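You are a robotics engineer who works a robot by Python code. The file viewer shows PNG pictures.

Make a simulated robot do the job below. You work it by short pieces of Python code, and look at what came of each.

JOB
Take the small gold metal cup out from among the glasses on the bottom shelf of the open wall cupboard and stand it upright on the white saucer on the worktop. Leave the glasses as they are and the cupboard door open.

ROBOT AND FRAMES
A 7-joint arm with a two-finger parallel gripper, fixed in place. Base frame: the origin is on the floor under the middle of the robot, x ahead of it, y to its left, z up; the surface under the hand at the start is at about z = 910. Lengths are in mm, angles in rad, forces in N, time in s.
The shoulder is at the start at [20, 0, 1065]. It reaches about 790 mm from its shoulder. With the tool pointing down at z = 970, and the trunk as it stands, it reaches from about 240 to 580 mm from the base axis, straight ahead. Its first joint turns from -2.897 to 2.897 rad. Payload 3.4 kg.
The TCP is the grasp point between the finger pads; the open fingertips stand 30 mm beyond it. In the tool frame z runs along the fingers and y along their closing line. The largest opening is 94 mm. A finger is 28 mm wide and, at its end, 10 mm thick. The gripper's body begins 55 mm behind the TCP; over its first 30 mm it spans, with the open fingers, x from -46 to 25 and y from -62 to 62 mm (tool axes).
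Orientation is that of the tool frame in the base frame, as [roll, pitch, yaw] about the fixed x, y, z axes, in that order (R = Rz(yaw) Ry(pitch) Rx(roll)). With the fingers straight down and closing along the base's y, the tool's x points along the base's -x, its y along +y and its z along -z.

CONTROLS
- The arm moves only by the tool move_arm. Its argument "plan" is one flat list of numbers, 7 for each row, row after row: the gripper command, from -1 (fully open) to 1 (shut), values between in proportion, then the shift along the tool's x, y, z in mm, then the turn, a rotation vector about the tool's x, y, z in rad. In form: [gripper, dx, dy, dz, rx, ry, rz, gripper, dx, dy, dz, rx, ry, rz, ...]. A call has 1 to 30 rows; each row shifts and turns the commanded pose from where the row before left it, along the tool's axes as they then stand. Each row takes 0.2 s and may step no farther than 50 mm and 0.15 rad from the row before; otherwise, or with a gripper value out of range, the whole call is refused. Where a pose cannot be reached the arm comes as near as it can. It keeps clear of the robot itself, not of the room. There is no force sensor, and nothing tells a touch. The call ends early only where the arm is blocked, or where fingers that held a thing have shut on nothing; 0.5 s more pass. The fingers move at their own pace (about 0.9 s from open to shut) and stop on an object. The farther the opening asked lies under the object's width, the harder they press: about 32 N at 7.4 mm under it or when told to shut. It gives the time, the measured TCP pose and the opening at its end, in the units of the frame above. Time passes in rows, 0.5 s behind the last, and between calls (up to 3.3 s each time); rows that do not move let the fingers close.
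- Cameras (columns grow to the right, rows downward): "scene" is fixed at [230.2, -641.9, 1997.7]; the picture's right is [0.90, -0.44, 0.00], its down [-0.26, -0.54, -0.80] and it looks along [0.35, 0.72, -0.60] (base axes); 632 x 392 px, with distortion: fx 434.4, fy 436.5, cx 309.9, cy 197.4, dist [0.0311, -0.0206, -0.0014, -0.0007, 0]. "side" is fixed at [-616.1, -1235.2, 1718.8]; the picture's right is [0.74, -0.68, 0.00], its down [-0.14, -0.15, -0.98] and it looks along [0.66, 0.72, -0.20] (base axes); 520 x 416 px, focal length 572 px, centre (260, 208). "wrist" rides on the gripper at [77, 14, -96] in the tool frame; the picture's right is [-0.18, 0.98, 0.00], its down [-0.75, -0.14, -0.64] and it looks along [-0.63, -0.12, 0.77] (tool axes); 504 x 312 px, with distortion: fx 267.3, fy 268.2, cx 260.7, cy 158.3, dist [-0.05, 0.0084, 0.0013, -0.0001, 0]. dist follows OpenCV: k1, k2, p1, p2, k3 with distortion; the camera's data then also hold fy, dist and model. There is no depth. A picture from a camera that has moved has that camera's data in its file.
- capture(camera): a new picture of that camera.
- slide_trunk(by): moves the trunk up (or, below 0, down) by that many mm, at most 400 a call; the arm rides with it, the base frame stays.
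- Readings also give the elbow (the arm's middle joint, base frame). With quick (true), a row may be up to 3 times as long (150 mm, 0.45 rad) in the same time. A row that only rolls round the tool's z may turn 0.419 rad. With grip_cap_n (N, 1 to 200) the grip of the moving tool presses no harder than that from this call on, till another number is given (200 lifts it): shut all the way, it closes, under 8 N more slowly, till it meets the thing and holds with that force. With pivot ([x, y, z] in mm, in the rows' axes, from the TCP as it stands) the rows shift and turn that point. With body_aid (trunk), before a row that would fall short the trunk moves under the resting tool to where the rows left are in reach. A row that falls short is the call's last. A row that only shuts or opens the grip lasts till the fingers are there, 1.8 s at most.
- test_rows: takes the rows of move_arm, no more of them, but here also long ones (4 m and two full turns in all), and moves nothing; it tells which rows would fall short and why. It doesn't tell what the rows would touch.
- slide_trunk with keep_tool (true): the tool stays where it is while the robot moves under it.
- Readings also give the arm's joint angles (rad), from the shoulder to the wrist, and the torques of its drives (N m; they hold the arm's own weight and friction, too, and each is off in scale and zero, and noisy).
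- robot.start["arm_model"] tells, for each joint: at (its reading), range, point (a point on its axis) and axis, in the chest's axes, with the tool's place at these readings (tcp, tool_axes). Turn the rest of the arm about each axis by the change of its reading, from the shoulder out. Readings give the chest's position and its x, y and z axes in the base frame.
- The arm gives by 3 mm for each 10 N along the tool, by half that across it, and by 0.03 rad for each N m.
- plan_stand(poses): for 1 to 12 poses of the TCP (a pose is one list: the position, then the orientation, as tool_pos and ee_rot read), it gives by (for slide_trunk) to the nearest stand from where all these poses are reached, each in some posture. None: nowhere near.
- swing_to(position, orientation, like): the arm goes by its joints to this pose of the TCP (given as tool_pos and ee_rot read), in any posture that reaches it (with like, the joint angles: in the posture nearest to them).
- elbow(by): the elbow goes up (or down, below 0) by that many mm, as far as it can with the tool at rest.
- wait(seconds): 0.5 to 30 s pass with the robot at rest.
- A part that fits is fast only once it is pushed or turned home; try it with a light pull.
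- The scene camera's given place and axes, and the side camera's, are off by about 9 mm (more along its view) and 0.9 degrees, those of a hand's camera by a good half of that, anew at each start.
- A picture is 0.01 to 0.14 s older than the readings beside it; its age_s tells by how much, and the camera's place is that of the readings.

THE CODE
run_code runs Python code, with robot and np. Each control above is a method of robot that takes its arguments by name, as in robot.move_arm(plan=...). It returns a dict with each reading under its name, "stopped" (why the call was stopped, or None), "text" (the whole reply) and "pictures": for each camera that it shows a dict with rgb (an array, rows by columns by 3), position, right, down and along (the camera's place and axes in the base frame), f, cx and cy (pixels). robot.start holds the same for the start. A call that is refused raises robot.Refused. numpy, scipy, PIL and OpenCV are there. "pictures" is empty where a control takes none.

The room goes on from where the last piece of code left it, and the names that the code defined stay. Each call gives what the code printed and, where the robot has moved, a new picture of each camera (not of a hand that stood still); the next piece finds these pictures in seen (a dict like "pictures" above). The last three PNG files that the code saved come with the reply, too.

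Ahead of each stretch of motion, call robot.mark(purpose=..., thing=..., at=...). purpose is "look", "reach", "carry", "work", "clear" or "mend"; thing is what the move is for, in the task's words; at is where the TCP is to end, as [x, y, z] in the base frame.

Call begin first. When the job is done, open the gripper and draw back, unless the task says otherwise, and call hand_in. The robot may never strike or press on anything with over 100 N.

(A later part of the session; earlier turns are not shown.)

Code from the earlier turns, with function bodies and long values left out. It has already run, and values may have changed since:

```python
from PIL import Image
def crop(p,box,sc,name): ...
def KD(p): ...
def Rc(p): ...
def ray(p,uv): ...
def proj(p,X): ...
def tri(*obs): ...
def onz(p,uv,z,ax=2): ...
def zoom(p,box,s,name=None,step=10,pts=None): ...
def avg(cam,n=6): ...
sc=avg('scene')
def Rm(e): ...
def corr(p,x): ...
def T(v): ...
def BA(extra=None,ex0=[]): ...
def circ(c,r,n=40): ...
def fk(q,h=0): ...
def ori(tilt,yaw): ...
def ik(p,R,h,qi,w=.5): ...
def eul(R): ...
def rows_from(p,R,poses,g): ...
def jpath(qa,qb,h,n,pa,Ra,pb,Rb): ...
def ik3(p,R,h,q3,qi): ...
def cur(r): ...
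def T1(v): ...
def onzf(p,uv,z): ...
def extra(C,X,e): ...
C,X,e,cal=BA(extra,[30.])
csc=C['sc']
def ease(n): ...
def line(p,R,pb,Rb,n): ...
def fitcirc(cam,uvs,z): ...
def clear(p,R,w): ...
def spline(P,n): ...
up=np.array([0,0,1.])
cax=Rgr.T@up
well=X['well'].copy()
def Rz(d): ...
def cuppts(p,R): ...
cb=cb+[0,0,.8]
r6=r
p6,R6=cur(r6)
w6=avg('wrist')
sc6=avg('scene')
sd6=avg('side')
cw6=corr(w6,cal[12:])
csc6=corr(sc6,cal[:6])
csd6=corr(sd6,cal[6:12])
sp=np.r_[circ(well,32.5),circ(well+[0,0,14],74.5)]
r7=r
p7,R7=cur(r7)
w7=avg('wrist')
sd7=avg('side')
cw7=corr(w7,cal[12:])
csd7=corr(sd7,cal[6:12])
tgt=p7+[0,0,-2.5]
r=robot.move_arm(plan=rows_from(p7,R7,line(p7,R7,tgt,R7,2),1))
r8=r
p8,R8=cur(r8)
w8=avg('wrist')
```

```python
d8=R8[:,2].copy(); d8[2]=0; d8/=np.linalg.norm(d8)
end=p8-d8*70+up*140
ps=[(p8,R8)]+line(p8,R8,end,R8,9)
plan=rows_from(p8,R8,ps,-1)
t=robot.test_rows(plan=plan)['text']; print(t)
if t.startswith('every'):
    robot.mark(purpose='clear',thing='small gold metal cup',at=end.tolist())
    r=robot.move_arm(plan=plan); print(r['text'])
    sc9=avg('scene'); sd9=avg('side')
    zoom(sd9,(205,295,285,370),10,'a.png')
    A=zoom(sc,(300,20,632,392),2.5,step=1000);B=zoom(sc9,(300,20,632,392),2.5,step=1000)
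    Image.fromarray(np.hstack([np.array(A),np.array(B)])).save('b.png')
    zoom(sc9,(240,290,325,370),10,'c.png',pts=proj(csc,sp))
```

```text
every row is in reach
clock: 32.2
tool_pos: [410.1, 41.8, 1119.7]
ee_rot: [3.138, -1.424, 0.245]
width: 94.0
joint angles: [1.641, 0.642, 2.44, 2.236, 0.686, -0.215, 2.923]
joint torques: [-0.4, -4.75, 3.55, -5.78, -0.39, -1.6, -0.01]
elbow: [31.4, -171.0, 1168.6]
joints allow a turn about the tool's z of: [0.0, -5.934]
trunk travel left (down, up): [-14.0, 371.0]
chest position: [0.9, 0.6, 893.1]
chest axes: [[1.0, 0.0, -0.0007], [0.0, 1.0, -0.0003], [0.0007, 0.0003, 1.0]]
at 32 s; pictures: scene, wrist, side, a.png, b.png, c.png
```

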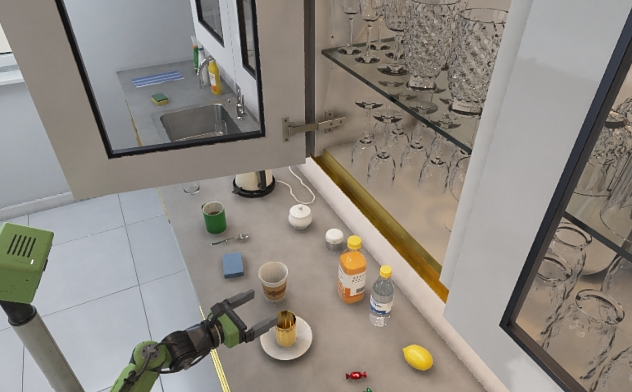

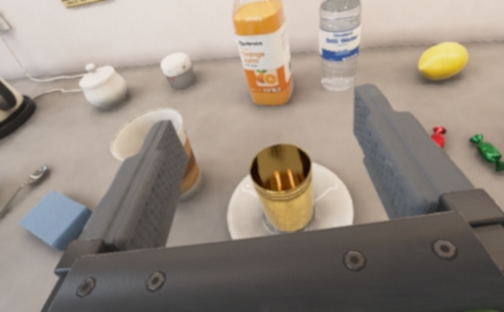

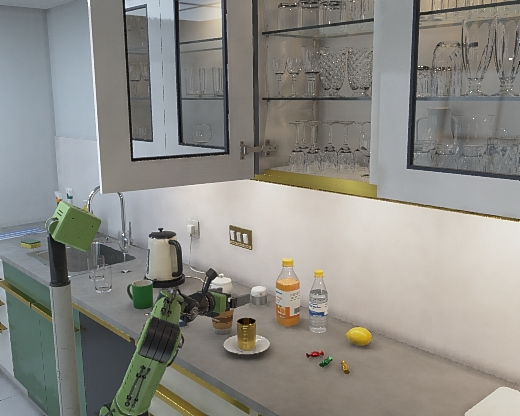

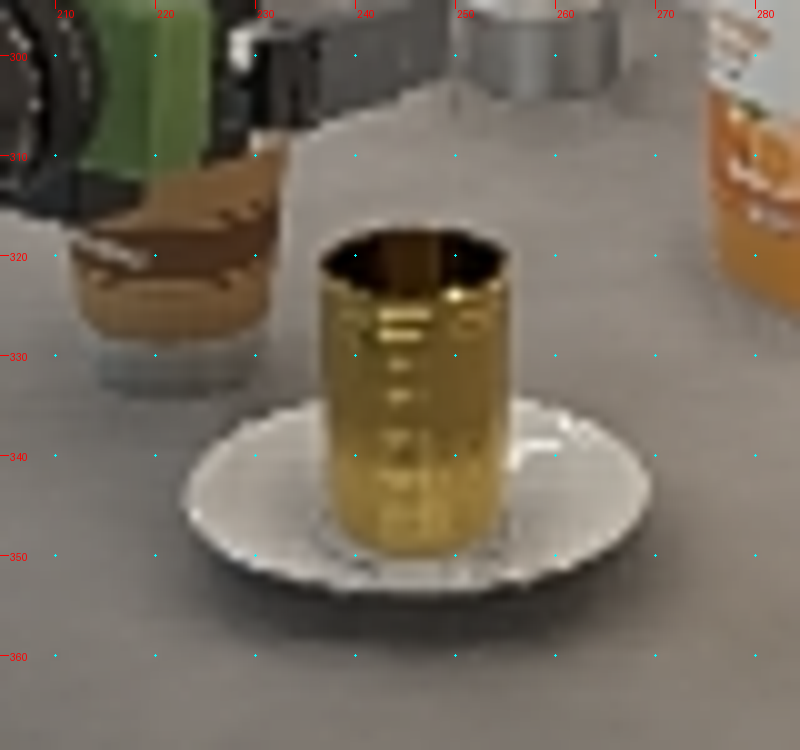

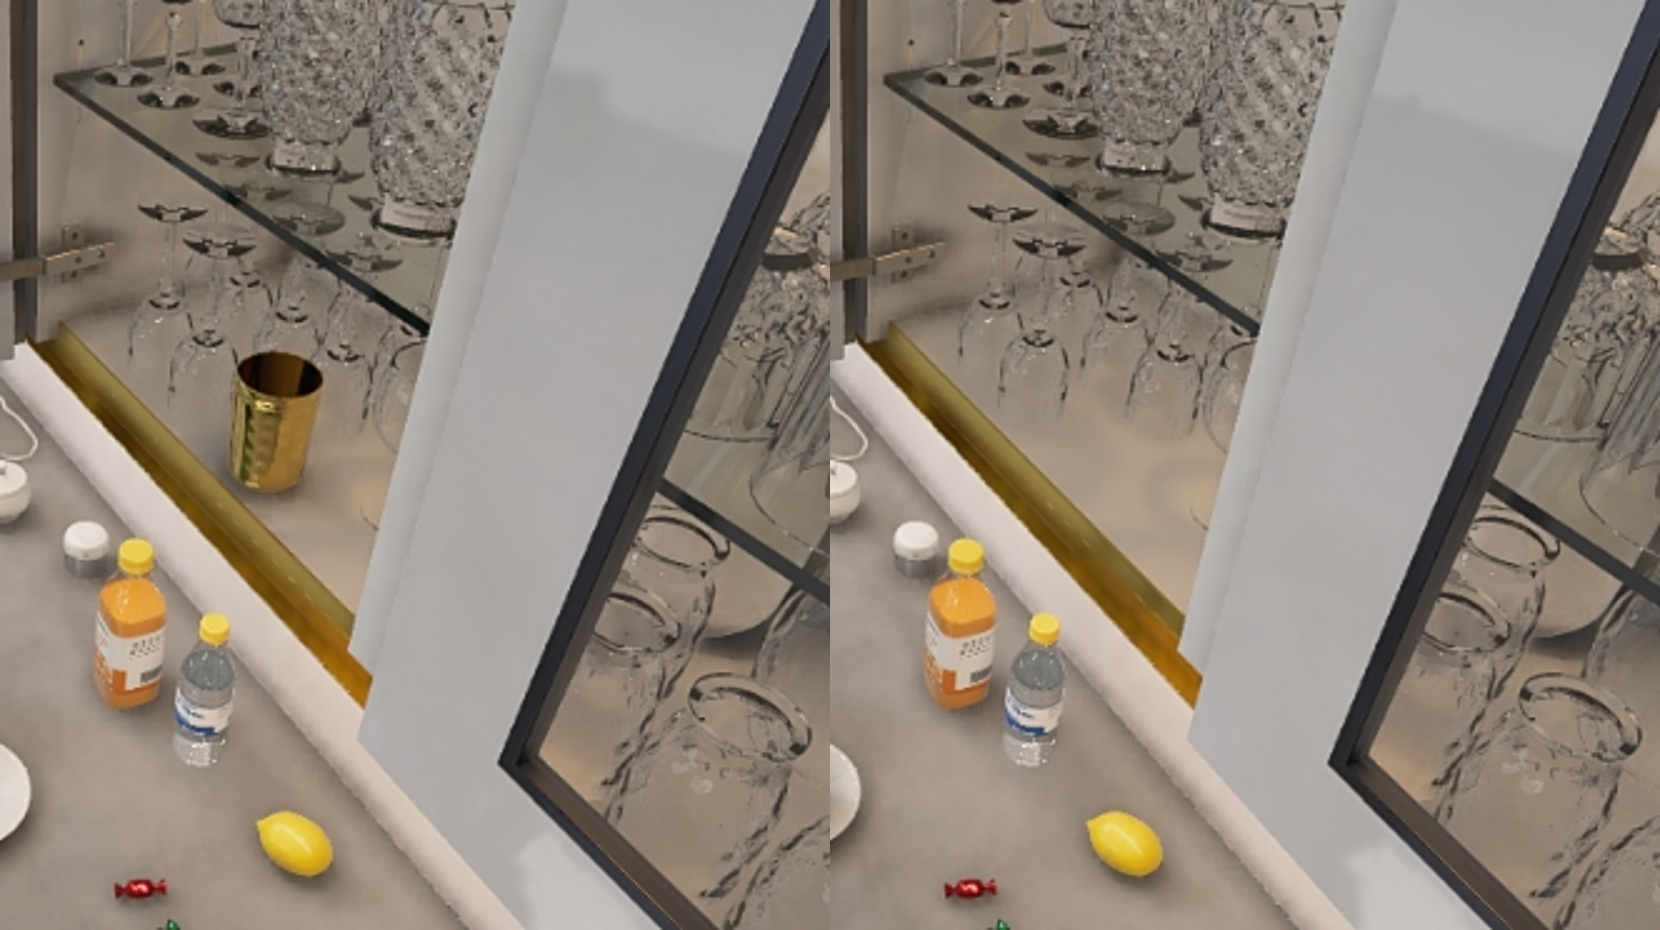

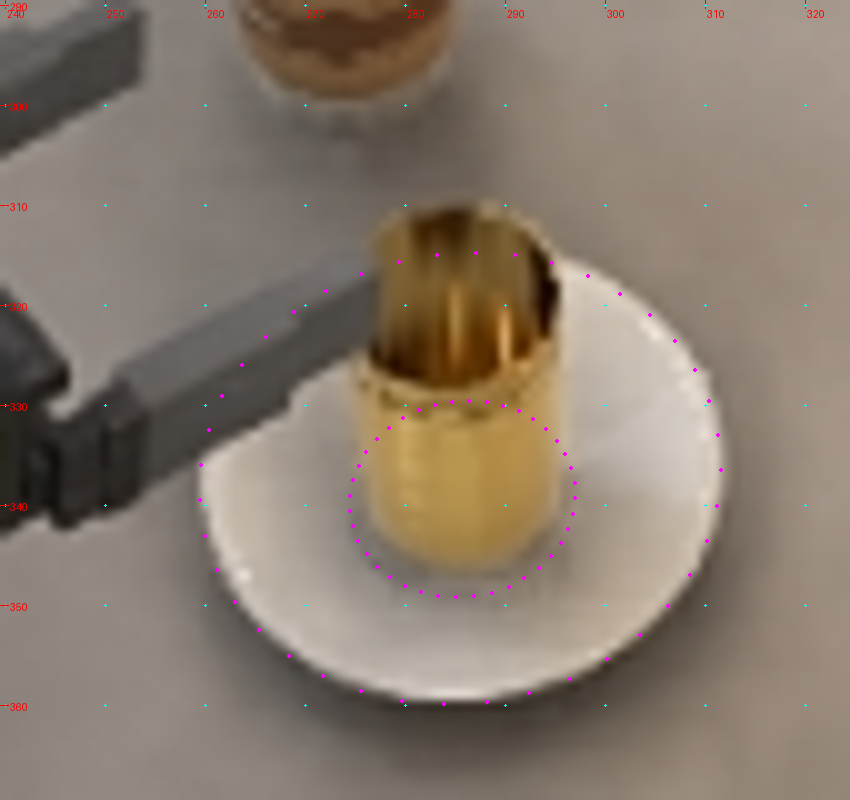

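Request:
hand_in()

```text
Handed in.
```

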